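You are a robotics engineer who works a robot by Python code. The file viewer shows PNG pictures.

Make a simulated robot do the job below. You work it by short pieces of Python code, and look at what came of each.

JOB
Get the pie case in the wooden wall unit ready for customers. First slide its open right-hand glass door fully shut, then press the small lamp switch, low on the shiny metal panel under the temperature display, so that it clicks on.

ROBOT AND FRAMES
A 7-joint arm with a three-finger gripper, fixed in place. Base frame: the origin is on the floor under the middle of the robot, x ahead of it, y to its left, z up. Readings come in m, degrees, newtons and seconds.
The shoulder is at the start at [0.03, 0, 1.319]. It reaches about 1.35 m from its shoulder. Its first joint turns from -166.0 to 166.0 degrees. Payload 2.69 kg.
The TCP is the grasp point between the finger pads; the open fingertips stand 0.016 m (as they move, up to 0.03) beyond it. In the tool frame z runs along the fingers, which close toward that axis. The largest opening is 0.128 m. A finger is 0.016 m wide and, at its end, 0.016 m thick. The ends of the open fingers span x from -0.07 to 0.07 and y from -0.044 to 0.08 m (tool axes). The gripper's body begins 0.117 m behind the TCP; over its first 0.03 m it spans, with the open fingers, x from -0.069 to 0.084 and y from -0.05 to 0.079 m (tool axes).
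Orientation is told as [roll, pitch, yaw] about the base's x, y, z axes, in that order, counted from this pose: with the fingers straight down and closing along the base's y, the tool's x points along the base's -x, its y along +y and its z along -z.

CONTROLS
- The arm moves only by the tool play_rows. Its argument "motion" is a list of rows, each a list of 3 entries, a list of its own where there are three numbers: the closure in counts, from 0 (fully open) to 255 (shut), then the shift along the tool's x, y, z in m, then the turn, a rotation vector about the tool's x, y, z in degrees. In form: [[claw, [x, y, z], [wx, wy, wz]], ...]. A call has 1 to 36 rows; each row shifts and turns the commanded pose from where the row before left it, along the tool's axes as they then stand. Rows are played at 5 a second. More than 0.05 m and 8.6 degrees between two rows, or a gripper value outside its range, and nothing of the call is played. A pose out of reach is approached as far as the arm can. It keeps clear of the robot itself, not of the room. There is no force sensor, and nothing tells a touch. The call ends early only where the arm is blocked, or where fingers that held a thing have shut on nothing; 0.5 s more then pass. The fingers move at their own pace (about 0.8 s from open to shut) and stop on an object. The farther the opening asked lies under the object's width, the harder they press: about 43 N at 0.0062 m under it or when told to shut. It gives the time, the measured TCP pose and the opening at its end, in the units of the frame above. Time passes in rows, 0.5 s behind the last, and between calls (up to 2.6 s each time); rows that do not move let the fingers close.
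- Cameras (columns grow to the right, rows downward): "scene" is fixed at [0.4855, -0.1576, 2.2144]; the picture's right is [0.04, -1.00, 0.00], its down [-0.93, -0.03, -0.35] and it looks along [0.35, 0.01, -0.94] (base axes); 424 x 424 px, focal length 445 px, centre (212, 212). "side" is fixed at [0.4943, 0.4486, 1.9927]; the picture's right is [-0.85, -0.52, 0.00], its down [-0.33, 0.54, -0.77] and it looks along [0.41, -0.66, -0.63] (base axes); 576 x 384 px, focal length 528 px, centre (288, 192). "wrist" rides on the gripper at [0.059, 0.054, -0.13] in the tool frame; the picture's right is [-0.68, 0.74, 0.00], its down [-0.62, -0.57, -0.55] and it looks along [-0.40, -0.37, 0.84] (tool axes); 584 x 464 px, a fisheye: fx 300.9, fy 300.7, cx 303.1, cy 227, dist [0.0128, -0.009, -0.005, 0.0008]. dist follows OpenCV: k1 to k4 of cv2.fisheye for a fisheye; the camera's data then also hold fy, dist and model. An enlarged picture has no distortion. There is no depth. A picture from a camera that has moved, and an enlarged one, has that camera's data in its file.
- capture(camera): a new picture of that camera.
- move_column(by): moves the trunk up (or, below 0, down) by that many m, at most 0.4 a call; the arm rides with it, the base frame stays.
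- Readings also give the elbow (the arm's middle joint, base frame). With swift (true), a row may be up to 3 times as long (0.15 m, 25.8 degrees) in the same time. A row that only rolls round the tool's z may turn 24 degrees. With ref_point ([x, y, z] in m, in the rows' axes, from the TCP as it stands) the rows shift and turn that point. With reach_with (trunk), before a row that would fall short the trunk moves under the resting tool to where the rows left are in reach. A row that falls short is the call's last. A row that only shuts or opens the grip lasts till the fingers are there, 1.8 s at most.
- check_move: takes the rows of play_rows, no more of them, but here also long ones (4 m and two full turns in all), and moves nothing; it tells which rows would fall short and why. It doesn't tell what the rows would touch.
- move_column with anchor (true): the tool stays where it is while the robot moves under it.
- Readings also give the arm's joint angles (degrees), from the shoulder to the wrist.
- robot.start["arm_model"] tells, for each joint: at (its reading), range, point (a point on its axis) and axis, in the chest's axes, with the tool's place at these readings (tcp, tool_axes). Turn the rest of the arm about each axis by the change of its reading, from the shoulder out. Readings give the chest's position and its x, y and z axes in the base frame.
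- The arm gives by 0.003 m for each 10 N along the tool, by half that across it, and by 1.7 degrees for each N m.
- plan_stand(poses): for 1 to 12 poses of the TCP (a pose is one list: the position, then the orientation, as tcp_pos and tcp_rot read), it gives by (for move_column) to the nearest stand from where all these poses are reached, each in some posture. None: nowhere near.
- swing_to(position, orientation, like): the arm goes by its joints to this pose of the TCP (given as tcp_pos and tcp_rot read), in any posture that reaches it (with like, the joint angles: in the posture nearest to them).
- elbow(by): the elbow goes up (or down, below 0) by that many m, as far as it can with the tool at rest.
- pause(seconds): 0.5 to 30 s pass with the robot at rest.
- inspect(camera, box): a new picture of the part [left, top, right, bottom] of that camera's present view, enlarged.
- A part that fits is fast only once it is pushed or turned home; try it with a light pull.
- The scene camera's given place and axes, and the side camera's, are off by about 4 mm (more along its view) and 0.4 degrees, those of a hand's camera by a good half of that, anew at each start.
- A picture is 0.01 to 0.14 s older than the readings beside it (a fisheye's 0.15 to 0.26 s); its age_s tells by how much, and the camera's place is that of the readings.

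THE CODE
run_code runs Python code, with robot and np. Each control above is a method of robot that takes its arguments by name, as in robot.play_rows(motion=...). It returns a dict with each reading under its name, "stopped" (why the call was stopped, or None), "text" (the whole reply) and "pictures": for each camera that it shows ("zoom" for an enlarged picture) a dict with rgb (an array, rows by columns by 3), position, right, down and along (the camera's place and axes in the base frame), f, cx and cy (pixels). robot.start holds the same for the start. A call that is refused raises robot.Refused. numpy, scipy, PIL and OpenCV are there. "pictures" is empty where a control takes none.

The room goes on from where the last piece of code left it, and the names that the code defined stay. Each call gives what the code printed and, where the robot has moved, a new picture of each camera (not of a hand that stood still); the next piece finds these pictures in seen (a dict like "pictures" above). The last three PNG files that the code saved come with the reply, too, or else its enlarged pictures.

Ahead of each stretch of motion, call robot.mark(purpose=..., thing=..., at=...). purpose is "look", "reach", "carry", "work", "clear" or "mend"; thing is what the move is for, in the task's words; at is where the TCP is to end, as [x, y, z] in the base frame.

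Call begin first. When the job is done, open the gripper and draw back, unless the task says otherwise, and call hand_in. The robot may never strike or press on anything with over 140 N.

Request:
begin()

```text
The code runs in /workdir/runs/start0.
t: 0.0
tcp_pos: [0.6768, -0.1684, 1.5205]
tcp_rot: [-0.1, 0.0, 0.0]
opening: 0.1283
joint angles: [14.7, 7.0, 10.5, 82.1, 0.0, 80.4, -14.7]
elbow: [0.1847, -0.04, 1.8433]
trunk travel left (down, up): [-0.266, 0.084]
chest position: [-0.0001, 0.0001, 1.3194]
chest axes: [[1.0, -0.0002, -0.0001], [0.0002, 1.0, 0.0], [0.0001, 0.0, 1.0]]
at 0 s; pictures: scene, wrist, side
```

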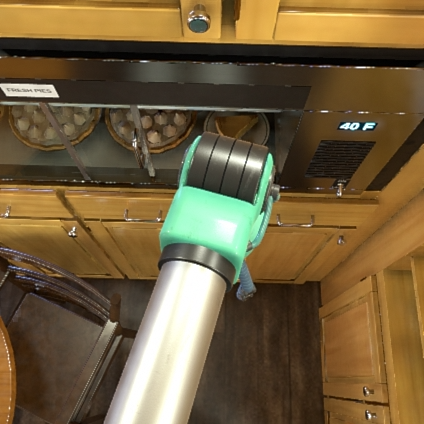

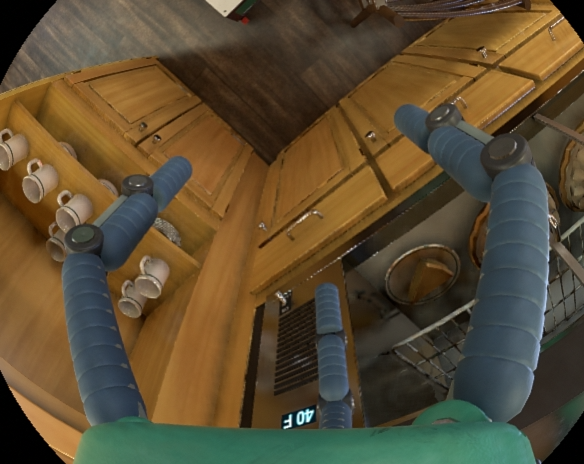

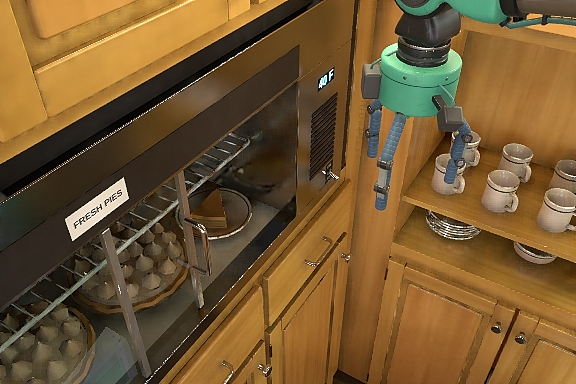

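```python
import numpy as np, cv2
from PIL import Image
s=robot.start
print(s.keys())
for k,v in s.items():
    if k not in('pictures','text'): print(k,v)
for c,p in s['pictures'].items():
    print(c,{k:(v if k!='rgb' else v.shape) for k,v in p.items()})
Z={}
Z['sc_h']=robot.inspect(camera='scene',box=[100,95,200,195])['pictures']['zoom']
Z['sc_s']=robot.inspect(camera='scene',box=[280,110,380,210])['pictures']['zoom']
Z['si_h']=robot.inspect(camera='side',box=[120,165,280,325])['pictures']['zoom']
for k in Z: 
    Image.fromarray(Z[k]['rgb']).save(k+'.png')
    print(k,{kk:(v if kk!='rgb' else v.shape) for kk,v in Z[k].items()})
```

```text
dict_keys(['stopped', 'text', 't', 'tcp_pos', 'tcp_rot', 'opening', 'joint angles', 'elbow', 'trunk travel left (down, up)', 'chest position', 'chest axes', 'pictures', 'arm_model'])
stopped None
t 0.0
tcp_pos [0.6768, -0.1684, 1.5205]
tcp_rot [-0.1, 0.0, 0.0]
opening 0.1283
joint angles [14.7, 7.0, 10.5, 82.1, 0.0, 80.4, -14.7]
elbow [0.1847, -0.04, 1.8433]
trunk travel left (down, up) [-0.266, 0.084]
chest position [-0.0001, 0.0001, 1.3194]
chest axes [[1.0, -0.0002, -0.0001], [0.0002, 1.0, 0.0], [0.0001, 0.0, 1.0]]
arm_model {'at': [14.67, 7.02, 10.49, 82.09, 0.0, 80.41, -14.65], 'range': [[-164.0, 164.0], [-84.0, 118.0], [-26.0, 95.0], [2.0, 147.0], [-164.0, 164.0], [-115.0, 115.0], [-172.0, 172.0]], 'point': [[0.0299, 0.0, -0.1777], [0.0299, 0.0, 0.0003], [0.0624, -0.0085, 0.2738], [0.1841, -0.0404, 0.5231], [0.3467, -0.0829, 0.5404], [0.6767, -0.1693, 0.4827], [0.6767, -0.1693, 0.4127]], 'axis': [[0.0001, 0.0, -1.0], [0.2532, 0.9674, 0.0], [0.2532, 0.9674, 0.0], [0.2532, 0.9674, 0.0], [0.9539, -0.2496, -0.1666], [0.2532, 0.9674, 0.0], [0.0, 0.0, -1.0]], 'slides': [False, False, False, False, False, False, False], 'tcp': [0.6767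, -0.1693, 0.2027], 'tool_axes': [[-1.0, 0.0002, 0.0], [0.0002, 1.0, 0.0], [0.0, 0.0, -1.0]]}
scene {'position': array([ 0.4855, -0.1576,  2.2144]), 'right': array([ 0.035 , -0.9994,  0.    ]), 'down': array([-0.9349, -0.0328, -0.3535]), 'along': array([ 0.3533,  0.0124, -0.9354]), 'f': 444.9, 'cx': 212.0, 'cy': 212.0, 'age_s': 0.07, 'rgb': (424, 424, 3)}
wrist {'position': array([ 0.6179, -0.1144,  1.6523]), 'right': array([ 0.6751,  0.7378, -0.0017]), 'down': array([ 0.6178, -0.564 ,  0.5479]), 'along': array([ 0.4032, -0.3709, -0.8366]), 'f': 300.9, 'cx': 303.1, 'cy': 227.0, 'fy': 300.7, 'dist': array([ 0.0128, -0.009 , -0.005 ,  0.0008]), 'model': 'fisheye', 'age_s': 0.188, 'rgb': (464, 584, 3)}
side {'position': array([0.4943, 0.4486, 1.9927]), 'right': array([-0.8515, -0.5244,  0.    ]), 'down': array([-0.3328,  0.5404, -0.7728]), 'along': array([ 0.4052, -0.6581, -0.6346]), 'f': 527.5, 'cx': 288.0, 'cy': 192.0, 'age_s': 0.092, 'rgb': (384, 576, 3)}
sc_h {'position': array([ 0.4855, -0.1576,  2.2144]), 'right': array([ 0.035 , -0.9994,  0.    ]), 'down': array([-0.9349, -0.0328, -0.3535]), 'along': array([ 0.3533,  0.0124, -0.9354]), 'f': 1886.3, 'cx': 474.9, 'cy': 496.1, 'age_s': 0.07, 'rgb': (424, 424, 3)}
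sc_s {'position': array([ 0.4855, -0.1576,  2.2144]), 'right': array([ 0.035 , -0.9994,  0.    ]), 'down': array([-0.9349, -0.0328, -0.3535]), 'along': array([ 0.3533,  0.0124, -0.9354]), 'f': 1886.3, 'cx': -288.3, 'cy': 432.5, 'age_s': 0.07, 'rgb': (424, 424, 3)}
si_h {'position': array([0.4943, 0.4486, 1.9927]), 'right': array([-0.8515, -0.5244,  0.    ]), 'down': array([-0.3328,  0.5404, -0.7728]), 'along': array([ 0.4052, -0.6581, -0.6346]), 'f': 1266.0, 'cx': 499.2, 'cy': 64.8, 'age_s': 0.092, 'rgb': (384, 576, 3)}
at 0 s; pictures: sc_h.png, sc_s.png, si_h.png
```

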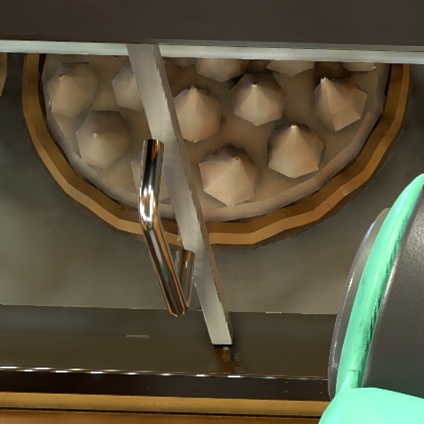

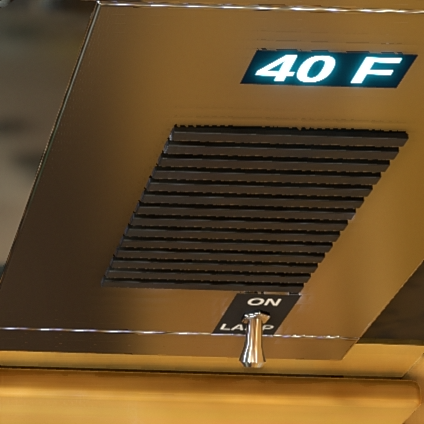

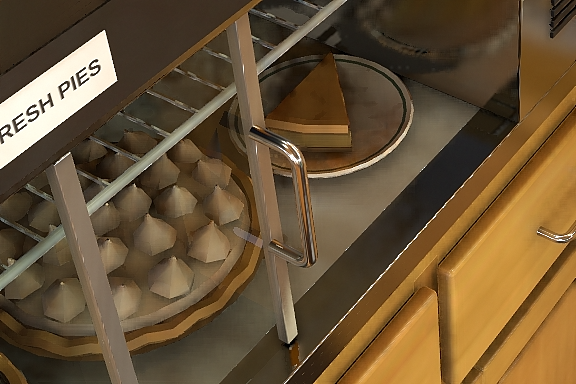

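```python
def zoom(name,cam,box,scale=2):
    p=robot.inspect(camera=cam,box=box)['pictures']['zoom']
    Z[name]=p
    im=Image.fromarray(p['rgb']); im=im.resize((im.width*scale,im.height*scale),Image.LANCZOS); im.save(name+'.png')
    print(name,p['f'],p['cx'],p['cy'],p['rgb'].shape)
zoom('sc_s2','scene',[315,163,365,213])
zoom('si_s2','side',[300,150,360,190])
zoom('si_all','side',[240,30,400,250])
```

```text
sc_s2 3772.5 -873.4 415.5 (424, 424, 3)
si_s2 5064.2 -115.2 403.2 (384, 576, 3)
si_all 920.8 232.1 282.8 (384, 576, 3)
at 0 s; pictures: sc_s2.png, si_s2.png, si_all.png
```

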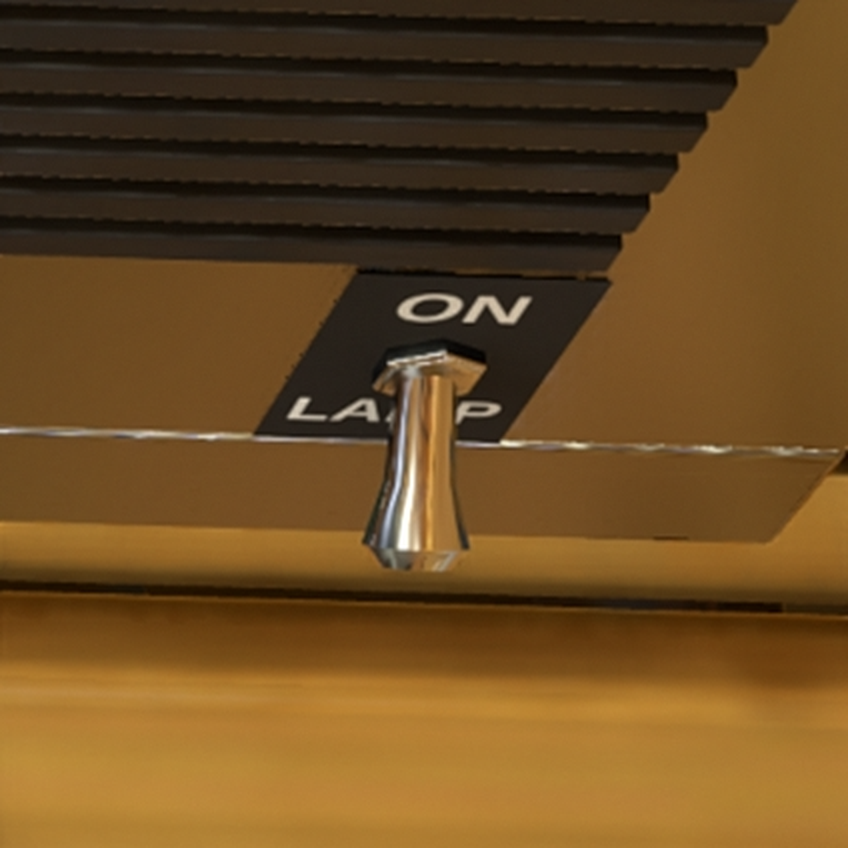

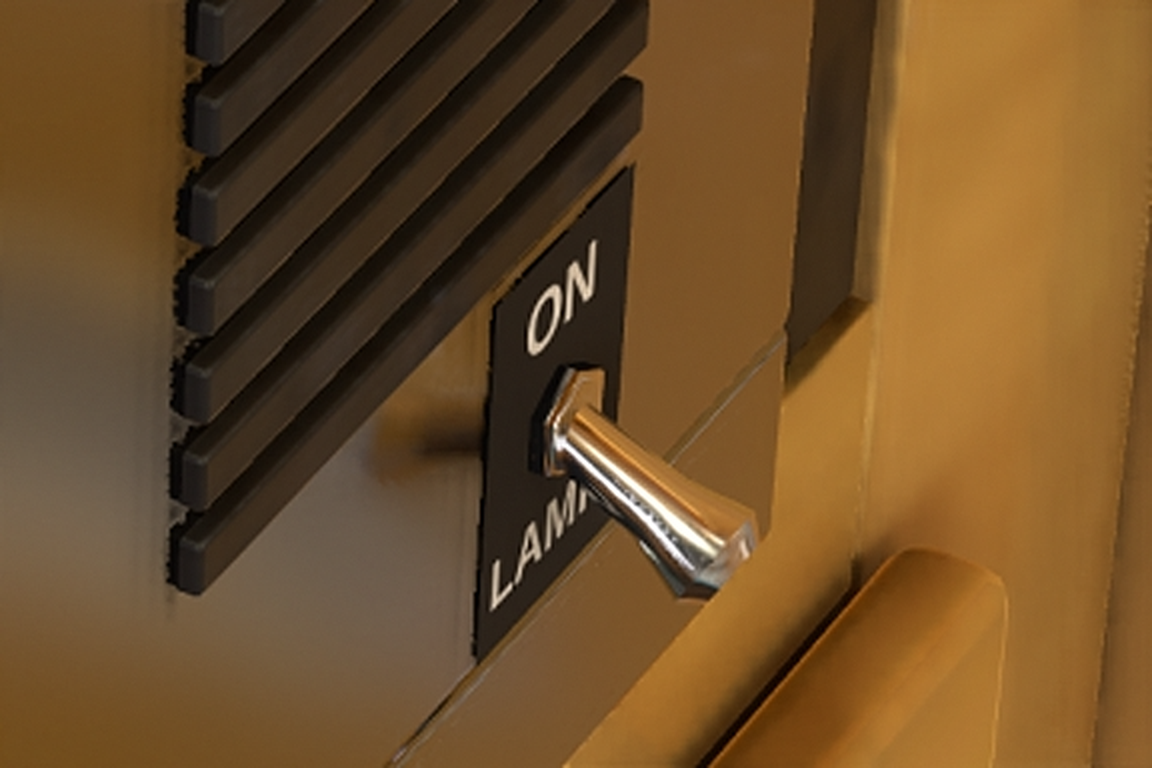

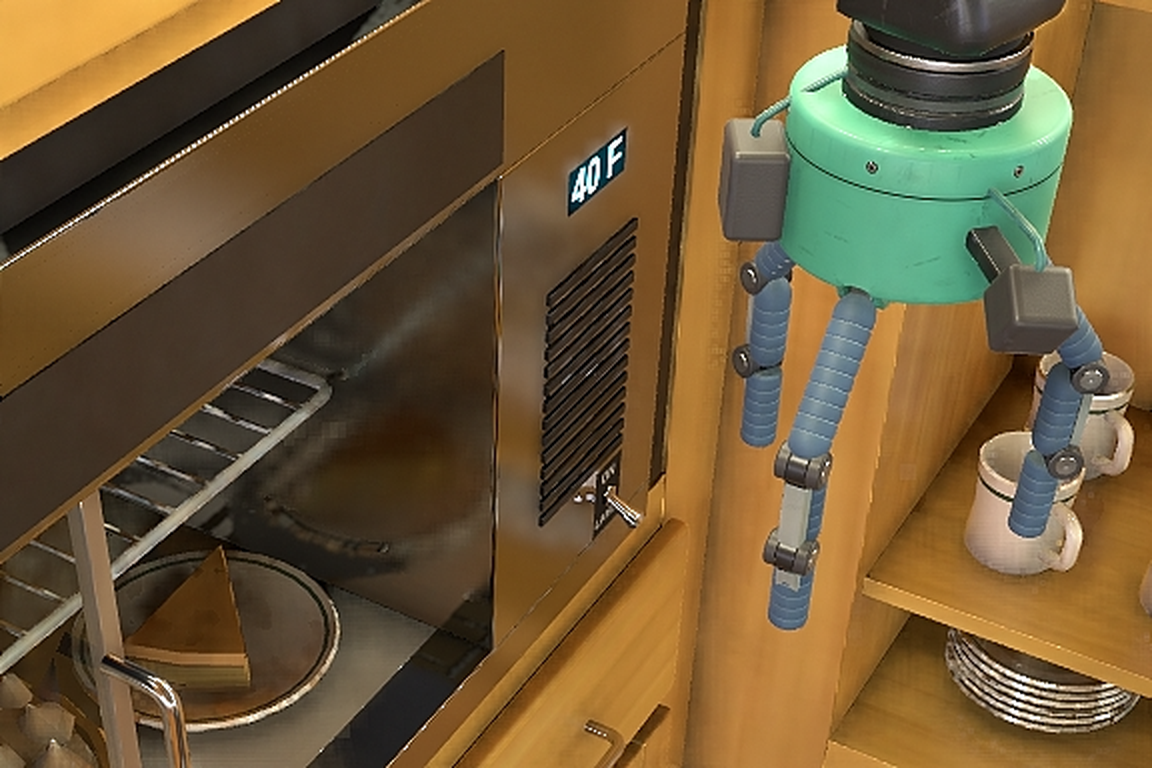

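```python
zoom('sc_h2','scene',[115,122,180,187])
zoom('si_h2','side',[135,210,270,320])
zoom('sc_w','scene',[0,40,212,252])
```

```text
sc_h2 2901.9 632.7 587.1 (424, 424, 3)
si_h2 1841.5 586.5 -62.8 (384, 576, 3)
sc_w 889.7 424.0 344.0 (424, 424, 3)
at 0 s; pictures: sc_h2.png, si_h2.png, sc_w.png
```

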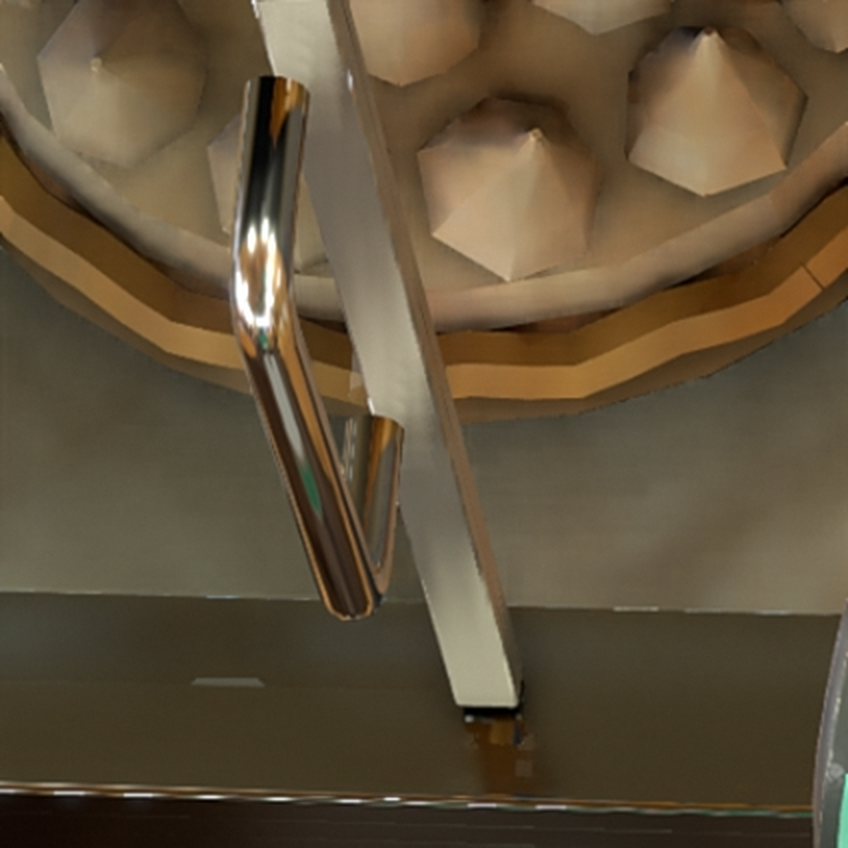

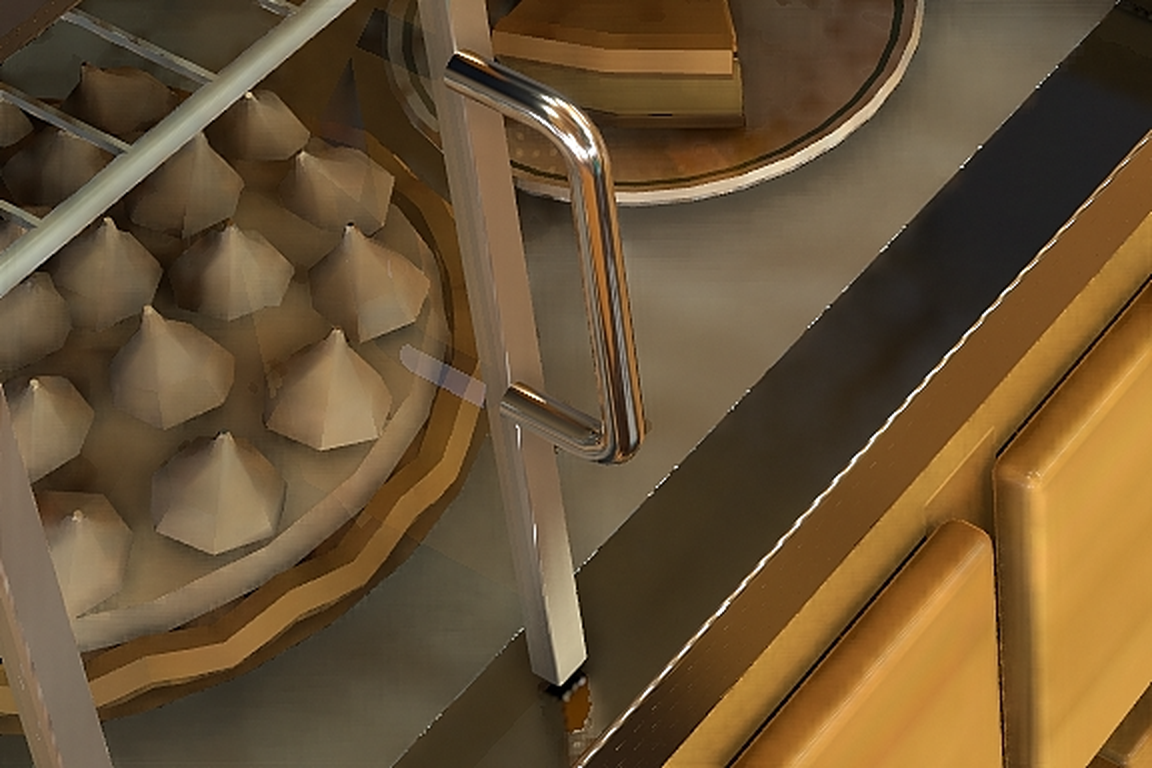

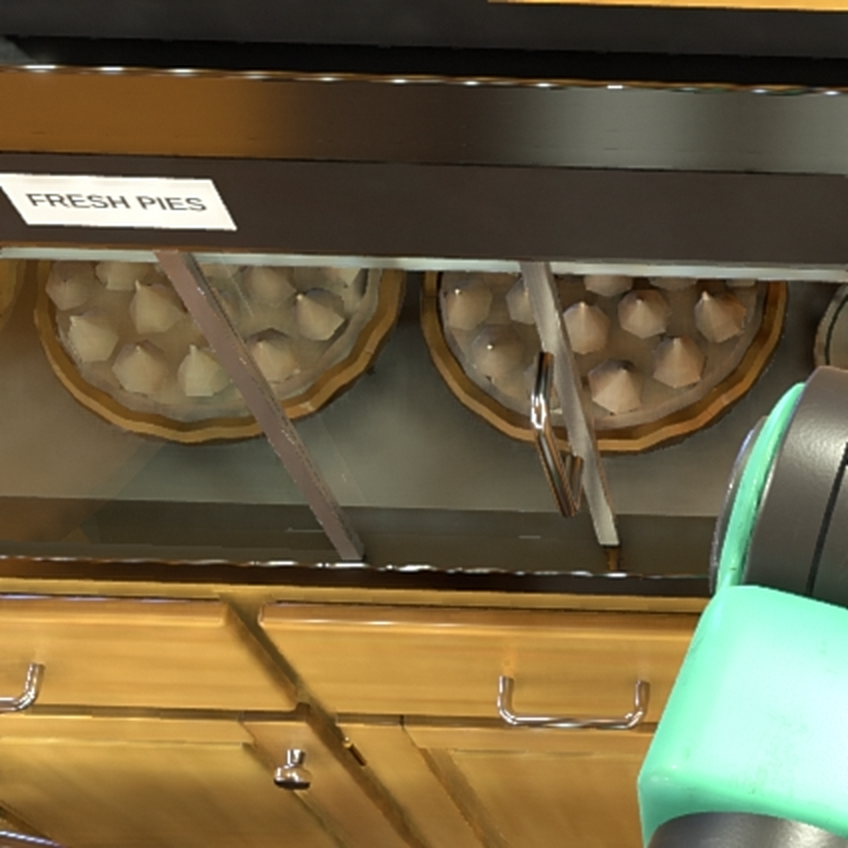

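```python
def ray(p,u,v,sc=1):
    u=u/sc; v=v/sc
    if p.get('model')=='fisheye':
        K=np.array([[p['f'],0,p['cx']],[0,p['fy'],p['cy']],[0,0,1]])
        x,y=cv2.fisheye.undistortPoints(np.array([[[u,v]]],float),K,np.array(p['dist'],float))[0,0]
    else:
        x=(u-p['cx'])/p['f']; y=(v-p['cy'])/p.get('fy',p['f'])
    d=np.array(p['along'])+x*np.array(p['right'])+y*np.array(p['down'])
    return np.array(p['position'],float),d/np.linalg.norm(d)
def tri(*rays):
    A=np.zeros((3,3));b=np.zeros(3)
    for o,d in rays:
        M=np.eye(3)-np.outer(d,d);A+=M;b+=M@o
    X=np.linalg.solve(A,b)
    return X,[round(float(np.linalg.norm(np.cross(X-o,d))),4) for o,d in rays]
def proj(p,X,sc=1):
    d=np.array(X,float)-p['position']
    c=np.array([d@p['right'],d@p['down'],d@p['along']])
    if p.get('model')=='fisheye':
        K=np.array([[p['f'],0,p['cx']],[0,p['fy'],p['cy']],[0,0,1]])
        return cv2.fisheye.projectPoints(c.reshape(1,1,3),np.zeros(3),np.zeros(3),K,np.array(p['dist'],float))[0][0,0]*sc
    return np.array([p['cx']+p['f']*c[0]/c[2],p['cy']+p.get('fy',p['f'])*c[1]/c[2]])*sc
def onplane(r,ax,val):
    o,d=r; return o+d*(val-o[ax])/d[ax]
np.set_printoptions(precision=4,suppress=True)
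P0=s['pictures']
pts={
'handle top root':(('sc_h2',278,84),('si_h2',455,72)),
'handle low root':(('sc_h2',374,424),('si_h2',511,400)),
'handle top bend':(('sc_h2',262,300),('si_h2',578,140)),
'handle low bend':(('sc_h2',355,590),('si_h2',620,443)),
'stile bottom FL':(('sc_h2',457,707),('si_h2',559,686)),
'stile bottom FR':(('sc_h2',516,708),('si_h2',586,655)),
'plate TL':(('sc_s2',358,270),('si_s2',494,308)),
'plate TR':(('sc_s2',611,279),('si_s2',634,163)),
'plate BL':(('sc_s2',254,435),('si_s2',476,663)),
'toggle root':(('sc_s2',428,378),('si_s2',575,432)),
'toggle tip':(('sc_s2',415,558),('si_s2',728,565)),
}
for k,(a,b) in pts.items():
    print(k,*tri(ray(Z[a[0]],a[1],a[2],2),ray(Z[b[0]],b[1],b[2],2)))
print('jamb top',*tri(ray(Z['sc_s'],99,3),ray(Z['si_all'],500,177,2)))
print('disp TL',*tri(ray(Z['sc_s'],256,50),ray(Z['si_all'],569,174,2)))
print('disp TR',*tri(ray(Z['sc_s'],417,55),ray(Z['si_all'],627,128,2)))
print('disp BL',*tri(ray(Z['sc_s'],240,83),ray(Z['si_all'],567,217,2)))
zoom('sc_j','scene',[255,100,355,200])
zoom('wr_s','wrist',[250,265,320,335])
zoom('wr_h','wrist',[470,160,584,310])
```

```text
handle top root [0.9545 0.0117 1.4325] [0.0013, 0.0013]
handle low root [0.9531 0.0122 1.3251] [0.0009, 0.0009]
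handle top bend [0.9194 0.0116 1.4284] [0.0009, 0.0009]
handle low bend [0.9194 0.0119 1.329 ] [0.0009, 0.0009]
stile bottom FL [0.9522 0.0123 1.2151] [0.0001, 0.0001]
stile bottom FR [0.9521 0.001  1.2158] [0.0001, 0.0001]
plate TL [ 0.9361 -0.4334  1.2645] [0.0013, 0.0013]
plate TR [ 0.9355 -0.4681  1.265 ] [0.0014, 0.0014]
plate BL [ 0.935  -0.4323  1.2108] [0.0011, 0.0011]
toggle root [ 0.9328 -0.4505  1.2361] [0.0015, 0.0015]
toggle tip [ 0.9103 -0.4503  1.2244] [0.0012, 0.0012]
jamb top [ 0.9368 -0.304   1.5396] [0.0011, 0.0011]
disp TL [ 0.9354 -0.3775  1.5093] [0.0013, 0.0013]
disp TR [ 0.9357 -0.4472  1.5083] [0.0016, 0.0016]
disp BL [ 0.9356 -0.3777  1.4822] [0.0012, 0.0012]
sc_j 1886.3 -182.3 474.9 (424, 424, 3)
wr_s 2178.6 431.0 -259.6 (584, 584, 3)
wr_h 738.5 -456.2 260.1 (584, 584, 3)
at 0 s; pictures: sc_j.png, wr_s.png, wr_h.png
```

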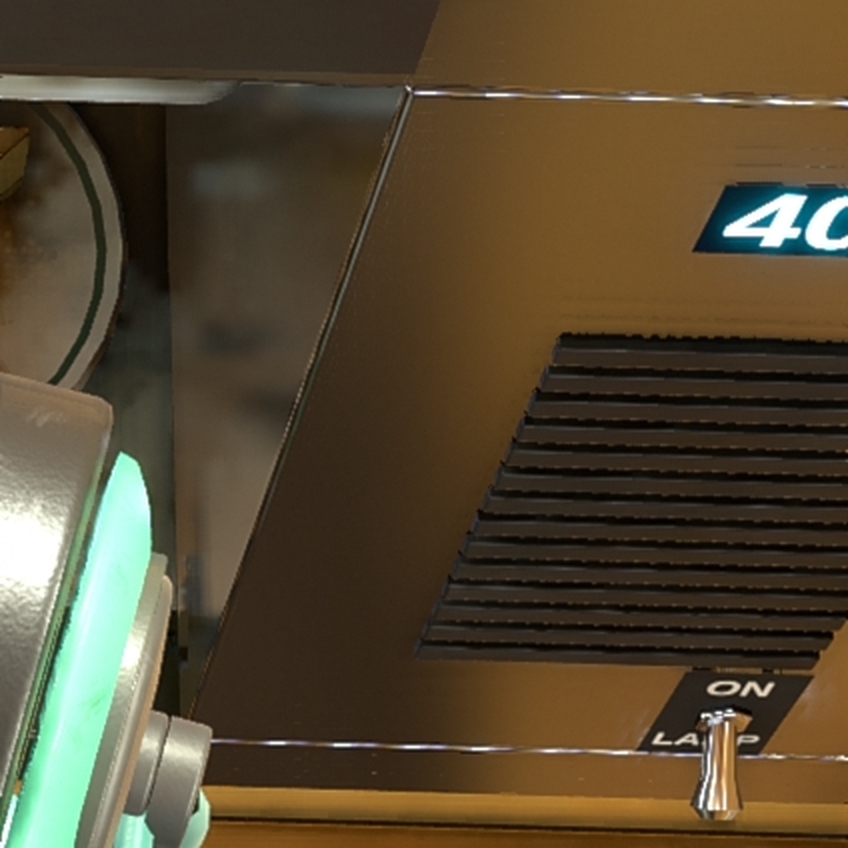

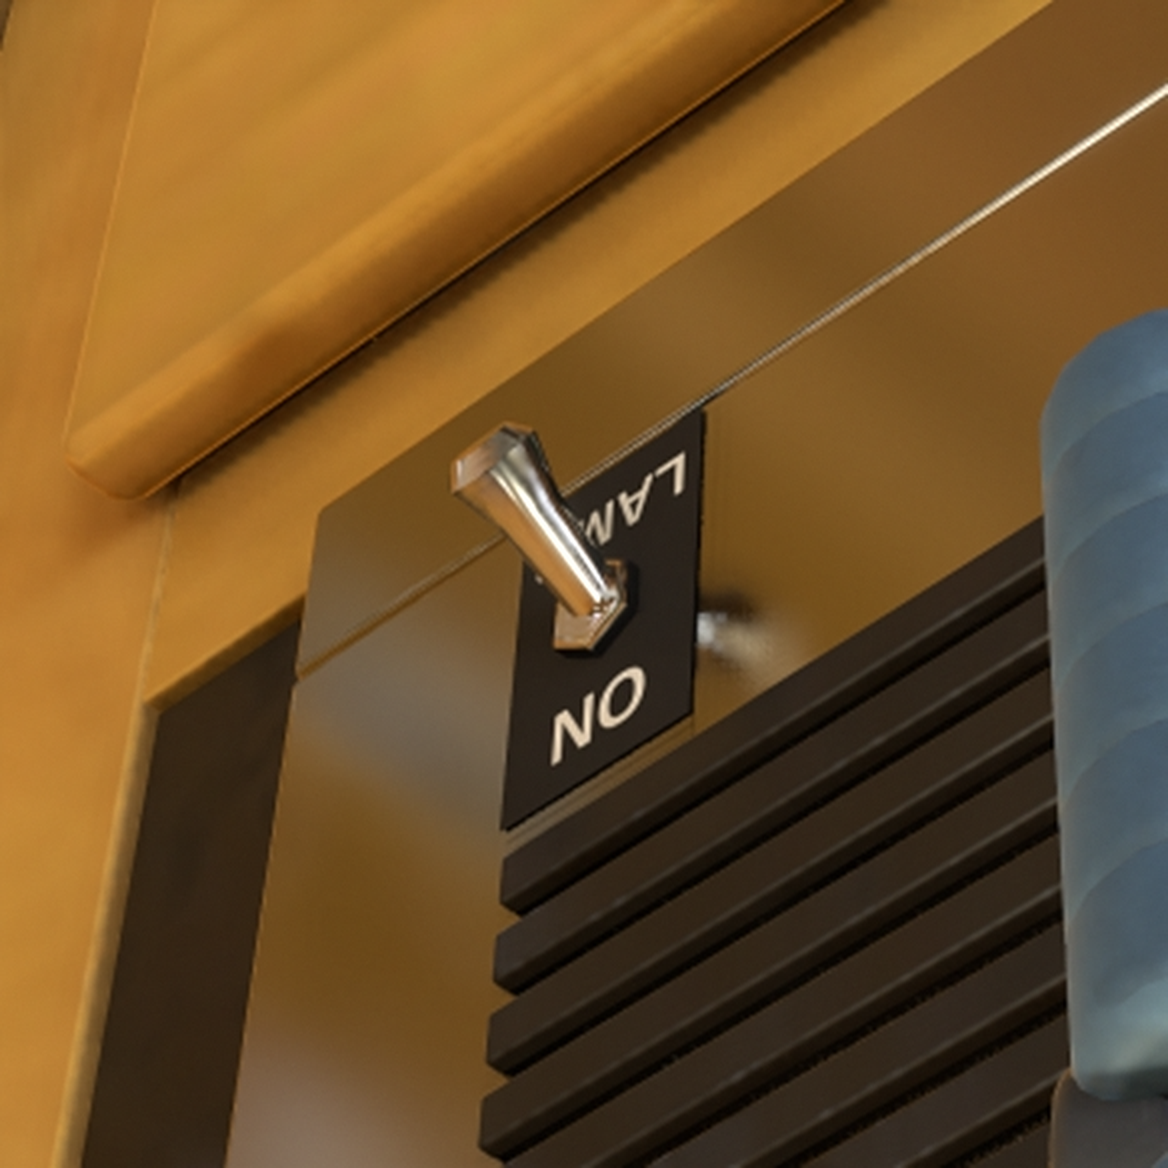

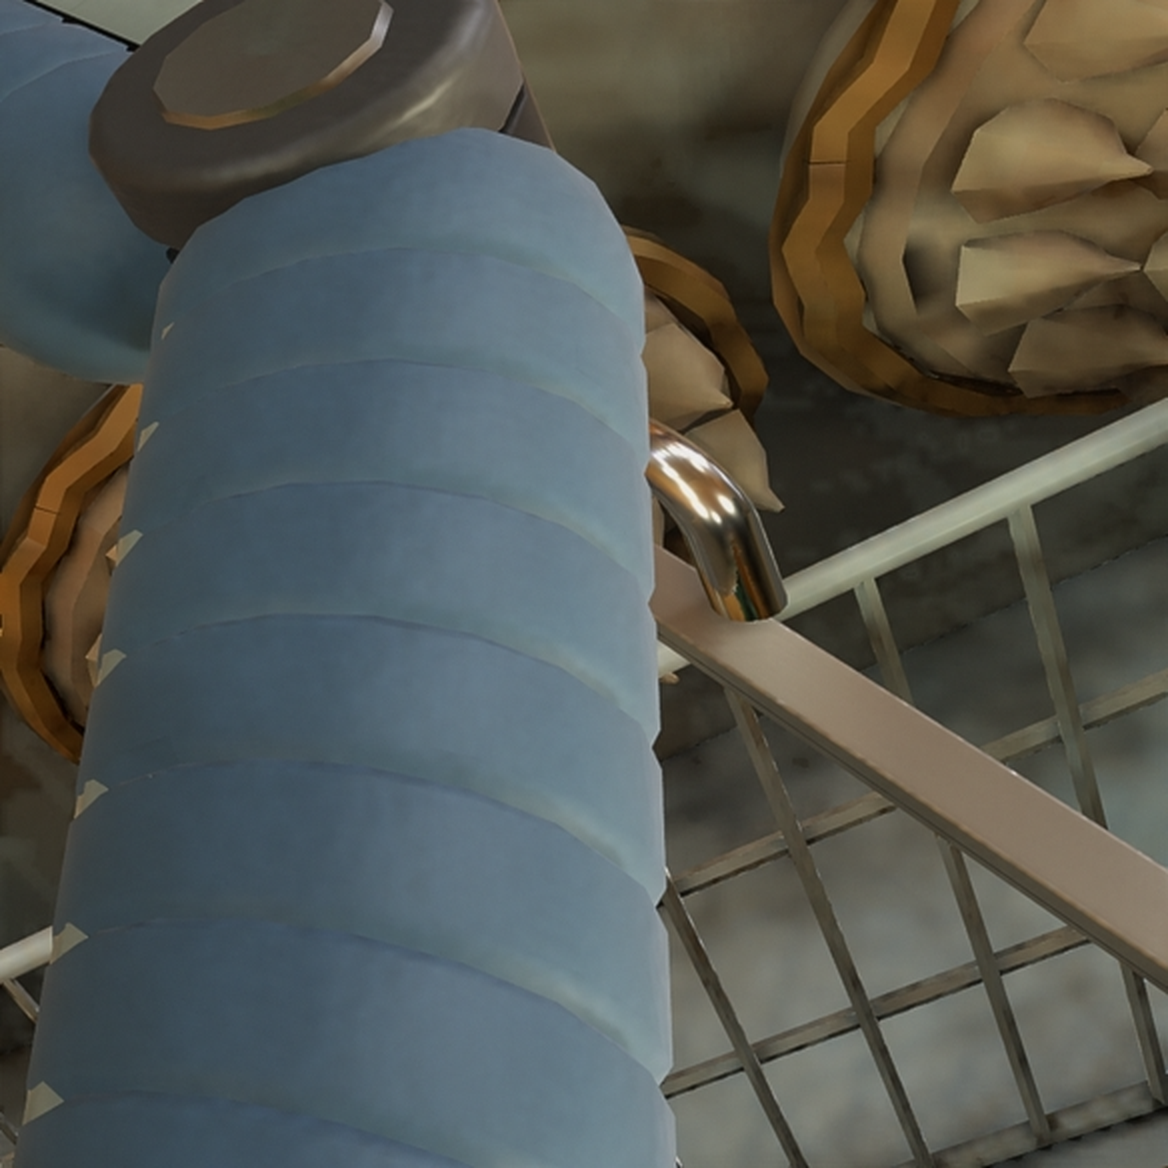

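```python
from scipy.spatial.transform import Rotation as Rot, Slerp
R0=np.diag([-1.,1,-1])
def Rof(rpy): return Rot.from_euler('xyz',rpy,degrees=True).as_matrix()@R0
def rpy_of(R): return Rot.from_matrix(R@R0).as_euler('xyz',degrees=True)
def rows_from(p,R,poses):
    rows=[]
    for c,q,Q in poses:
        rows.append([int(round(c)),(R.T@(q-p)).round(6).tolist(),Rot.from_matrix(R.T@Q).as_rotvec(degrees=True).round(4).tolist()])
        p,R=q,Q
    return rows
def ease(n,ramp=0.3):
    t=(np.arange(n)+.5)/n; v=np.minimum(1,np.minimum(t,1-t)/ramp); return np.cumsum(v)/v.sum()
def bez(P,t):
    P=[np.array(x,float) for x in P]
    while len(P)>1: P=[(1-t)*a+t*b for a,b in zip(P,P[1:])]
    return P[0]
def path(P,Ra,Rb,n,c0=255,c1=255,ramp=0.3,cfrac=0.7):
    sl=Slerp([0,1],Rot.from_matrix([Ra,Rb]))
    return [(c0+(c1-c0)*min(1,(i+1)/n/cfrac),bez(P,t),sl(min(1,t)).as_matrix()) for i,t in enumerate(ease(n,ramp))]
print('wall corner',onplane(ray(Z['wr_s'],147,705,2),0,0.937),onplane(ray(Z['si_s2'],870,300,2),0,0.937))
print(tri(ray(Z['wr_s'],147,705,2),ray(Z['si_s2'],870,300,2)))
for k,X in {'TL':[0.9361,-0.4334,1.2645],'TR':[0.9355,-0.4681,1.265],'BL':[0.935,-0.4323,1.2108],'tip':[0.9103,-0.4503,1.2244]}.items(): print(k,proj(Z['wr_s'],X,2))
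print('handle root',proj(Z['wr_h'],[0.9545,0.0117,1.4325],2))
pc=np.array(s['tcp_pos']); pc[2]=1.5215; Rc=Rof([0,0,0])
Rd=Rof([0,-80,0])
pre=np.array([0.85,0.05,1.385])
A=path([pc,[0.72,0.0,1.43],pre],Rc,Rd,15,0,255)
rowsA=rows_from(pc,Rc,A)
print(max(np.linalg.norm(r[1]) for r in rowsA),max(np.linalg.norm(r[2]) for r in rowsA))
Rs=Rof([0,-88,-20])@Rot.from_euler('z',30,degrees=True).as_matrix()
print('up in tool',Rs.T@[0,0,1])
rest=[(255,np.array([0.91,0.045,1.378]),Rd),(255,np.array([0.91,-0.275,1.378]),Rd),(255,np.array([0.85,-0.26,1.37]),Rd),(255,np.array([0.84,-0.42,1.2]),Rs),(255,np.array([0.895,-0.44,1.2]),Rs),(255,np.array([0.895,-0.44,1.235]),Rs)]
print(robot.check_move(motion=rows_from(pc,Rc,A+rest))['text'])
```

```text
wall corner [ 0.937  -0.5598  1.185 ] [ 0.937  -0.549   1.1916]
(array([ 0.948 , -0.5747,  1.1702]), [0.0008, 0.0008])
TL [710.296  732.3337]
TR [519.1838 851.6138]
BL [722.3009 425.0409]
tip [501.3538 465.1025]
handle root [823.4654 608.9975]
0.033294558204006855 7.5789
up in tool [-0.8655  0.4997 -0.0349]
would fall short: row 17, 18, 19, 20, 21 (row 17: joint 3, 5 at its end (1 is at the shoulder); short by 0.312 m and 1.0 degrees; another posture of the arm reaches the last pose; with reach_with the robot looks for a place from which the rows are in reach)
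at 0 s; pictures: scene, wrist, side
```

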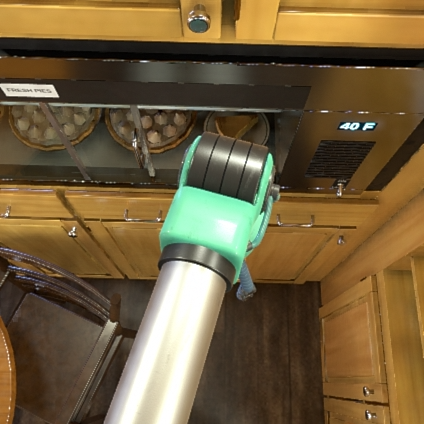

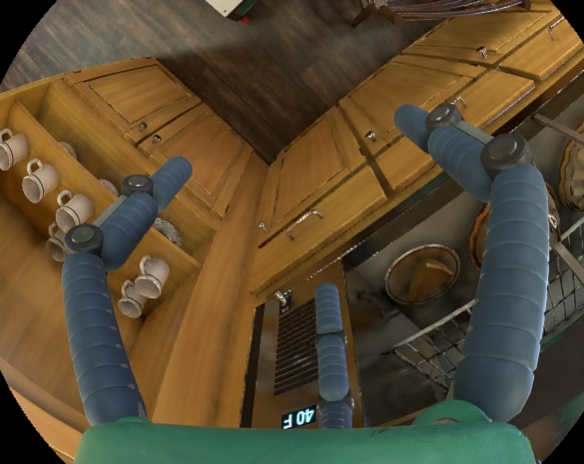

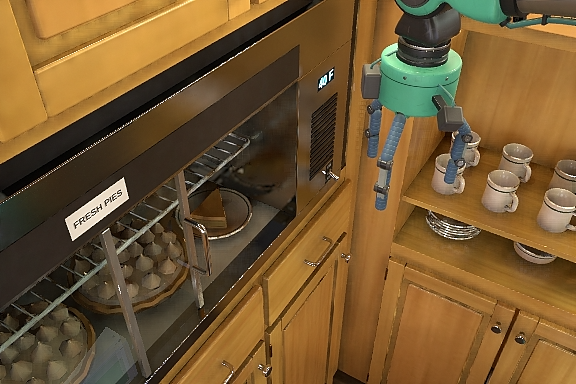

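```python
from scipy.optimize import least_squares
am=s['arm_model']; q0=np.array(am['at']); chest=np.array([0,0,1.3194])
def fk(q,ch=None,full=False):
    ch=chest if ch is None else ch
    R=np.eye(3); t=np.zeros(3); pts=[]
    for i in range(7):
        a=np.array(am['axis'][i]); a/=np.linalg.norm(a); p=np.array(am['point'][i])
        pts.append(R@p+t+ch)
        Ri=Rot.from_rotvec(a*np.radians(q[i]-q0[i])).as_matrix()
        t=R@(p-Ri@p)+t; R=R@Ri
    out=(R@np.array(am['tcp'])+t+ch,R@R0)
    return out+(pts,) if full else out
lo,hi=np.array(am['range']).T
def ik(p,R,qs,ch=None):
    qs=np.array(qs,float)
    def f(q):
        a,B=fk(q,ch); return np.r_[(a-p)*1000,Rot.from_matrix(B.T@R).as_rotvec(degrees=True)*5,(q-qs)*0.02]
    r=least_squares(f,np.clip(qs,lo+.1,hi-.1),bounds=(lo,hi)); return r.x,np.linalg.norm(r.fun[:6])
# keep the tool in the arm's vertical plane while the wrist passes straight
def az(p): return np.degrees(np.arctan2(p[1],p[0]-0.03))
pre=np.array([0.85,0.05,1.385])
n=16;A=[]
for i,t in enumerate(ease(n)):
    p=bez([pc,[0.73,-0.02,1.44],pre],t)
    R=Rof([0,-80*t,az(p)])@Rot.from_euler('z',az(pc)*(1-t),degrees=True).as_matrix()
    A.append((255*min(1,(i+1)/n/0.7),p,R))
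q=q0
for c,p,R in A:
    q,e=ik(p,R,q); print(p,rpy_of(R).round(1),q.round(1),round(e,2))
rest=[(255,np.array([0.91,0.045,1.378]),Rd),(255,np.array([0.91,-0.12,1.378]),Rd),(255,np.array([0.91,-0.275,1.378]),Rd),(255,np.array([0.85,-0.26,1.37]),Rd),(255,np.array([0.84,-0.42,1.2]),Rs),(255,np.array([0.895,-0.44,1.2]),Rs),(255,np.array([0.895,-0.44,1.235]),Rs)]
for c,p,R in rest:
    q,e=ik(p,R,q); print(p,q.round(1),round(e,2))
rowsA=rows_from(pc,Rc,A)
print(max(np.linalg.norm(r[1]) for r in rowsA),max(np.linalg.norm(r[2]) for r in rowsA))
print(robot.check_move(motion=rows_from(pc,Rc,A+rest))['text'])
```

```text
[ 0.6778 -0.1656  1.52  ] [-0.2 -0.7  0.1] [ 14.3   6.6  10.7  82.7  -0.   79.3 -14.4] 0.0
[ 0.6808 -0.1575  1.5155] [-0.7 -2.9  0.5] [ 13.6   5.3  11.3  84.2  -0.   76.3 -14. ] 0.0
[ 0.6862 -0.1441  1.5081] [-1.6 -6.5  1.1] [ 12.4   3.2  12.3  86.6  -0.   71.3 -13.4] 0.0
[ 0.6941 -0.126   1.4978] [ -2.6 -11.6   1.9] [ 10.7   0.5  13.7  89.8  -0.   64.1 -12.4] 0.0
[ 0.7051 -0.1037  1.4851] [ -3.7 -18.2   3.1] [  8.7  -2.6  15.6  93.7  -0.   54.7 -11.2] 0.0
[ 0.7179 -0.0811  1.4718] [ -4.7 -25.3   4.2] [ 6.7 -5.4 17.7 97.4  0.  44.5 -9.9] 0.0
[ 0.7318 -0.0597  1.459 ] [ -5.5 -32.4   5.3] [  4.9  -7.6  20.  100.7   0.   34.1  -8.6] 0.0
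[ 0.7467 -0.0396  1.4466] [ -6.1 -39.6   6.3] [  3.2  -9.2  22.5 103.4   0.   23.3  -7.3] 0.0
[ 0.7627 -0.0207  1.4347] [ -6.4 -46.8   7.2] [  1.6 -10.1  25.1 105.5   0.   12.3  -6. ] 0.0
[ 0.7797 -0.0031  1.4231] [ -6.5 -54.    7.8] [  0.2 -10.1  28.  106.9   0.2   1.   -4.8] 0.01
[0.7978 0.0132 1.412 ] [ -6.2 -61.2   8. ] [ -1.   -9.4  31.  107.3  -0.  -10.4  -3.4] 0.0
[0.8158 0.0274 1.4019] [ -5.4 -68.    7.8] [ -2.   -7.9  34.  106.9  -0.  -21.1  -2.1] 0.0
[0.8304 0.0377 1.3944] [ -4.1 -73.3   6.9] [ -2.7  -6.2  36.3 105.9  -0.  -29.3  -1.2] 0.0
[0.8412 0.0447 1.3891] [ -2.4 -77.    5.6] [ -3.1  -4.7  37.9 104.8  -0.  -35.1  -0.5] 0.0
[0.8478 0.0487 1.386 ] [ -0.7 -79.3   4.1] [ -3.4  -3.7  38.8 104.1  -0.  -38.5  -0.1] 0.0
[0.85  0.05  1.385] [ -0.  -80.    3.5] [ -3.5  -3.3  39.1 103.8  -0.  -39.6   0. ] 0.0
[0.91  0.045 1.378] [ -4.3   3.4  37.6  96.8   6.8 -38.   -4.6] 0.0
[ 0.91  -0.12   1.378] [ 11.2   5.5  35.3  96.9 -17.8 -38.9  12. ] 0.01
[ 0.91  -0.275  1.378] [ 24.5  11.8  31.2  92.8 -38.  -41.5  25.8] 0.01
[ 0.85 -0.26  1.37] [ 25.5   6.   33.7 100.  -36.9 -44.9  23.3] 0.0
[ 0.84 -0.42  1.2 ] [ 30.7  23.6  40.9  90.3 -11.9 -63.2  35.1] 0.0
[ 0.895 -0.44   1.2  ] [ 29.8  28.7  37.9  83.8 -11.4 -58.8  35.6] 0.0
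[ 0.895 -0.44   1.235] [ 29.8  25.9  37.   85.1 -11.7 -56.6  36.2] 0.0
0.029151933383568234 7.241519390984188
every row is in reach
at 0 s; pictures: scene, wrist, side
```

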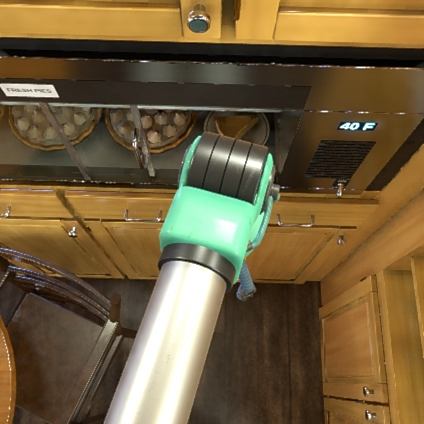

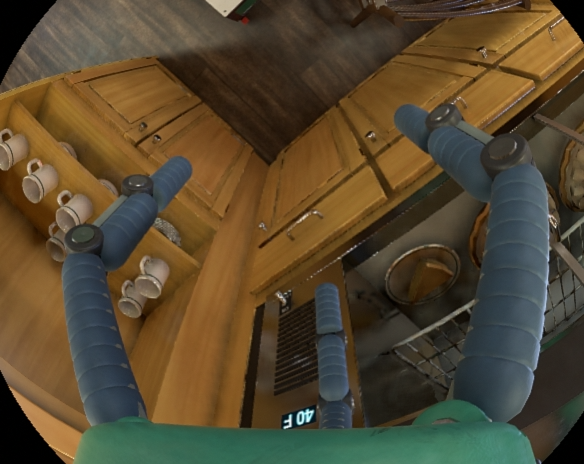

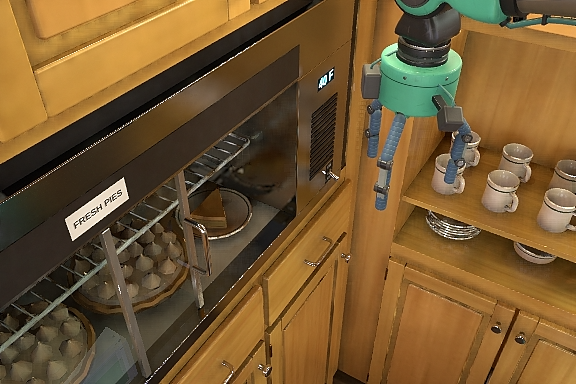

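```python
robot.mark(purpose='reach',thing='handle of the right-hand glass door',at=pre.tolist())
r=robot.play_rows(motion=rowsA); print(r['text'])
pc,Rc=A[-1][1],A[-1][2]
print(pc,rpy_of(Rc))
r1=r
```

```text
t: 3.6
tcp_pos: [0.8497, 0.0497, 1.3845]
tcp_rot: [-0.6, -80.0, 3.9]
opening: 0.0024
joint angles: [-3.6, -3.4, 39.1, 103.9, 0.4, -39.6, -0.4]
elbow: [0.2075, 0.0121, 1.7941]
joints allow a turn about the tool's z of: [170.0, -170.0]
trunk travel left (down, up): [-0.266, 0.084]
chest position: [0.0, 0.0001, 1.3194]
chest axes: [[1.0, -0.0002, -0.0001], [0.0002, 1.0, 0.0], [0.0001, 0.0, 1.0]]
[0.85  0.05  1.385] [ -0.     -80.       3.4893]
at 4 s; pictures: scene, wrist, side
```

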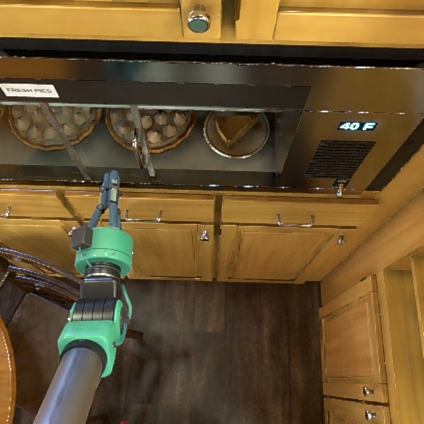

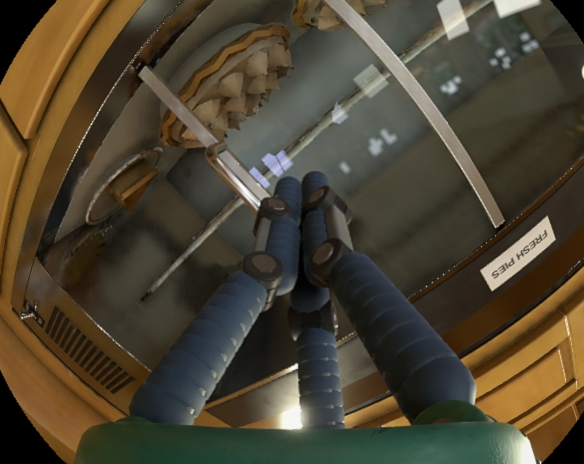

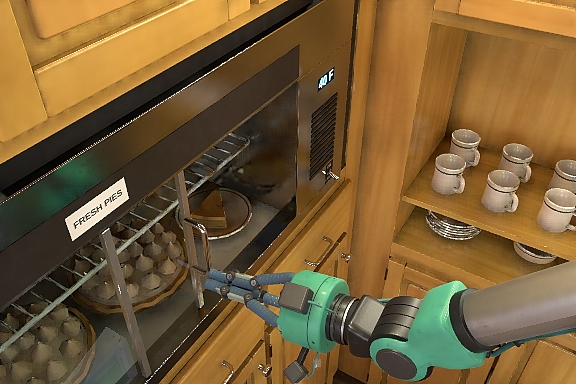

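```python
W1=seen['wrist']
zoom('sc_f','scene',[80,160,150,230])
zoom('si_f','side',[180,250,285,320])
zoom('wr_f','wrist',[190,110,350,270])
```

```text
sc_f 2694.7 799.5 315.0 (424, 424, 3)
si_f 2893.8 592.5 -318.2 (384, 576, 3)
wr_f 1003.9 417.6 432.2 (584, 584, 3)
at 4 s; pictures: sc_f.png, si_f.png, wr_f.png
```

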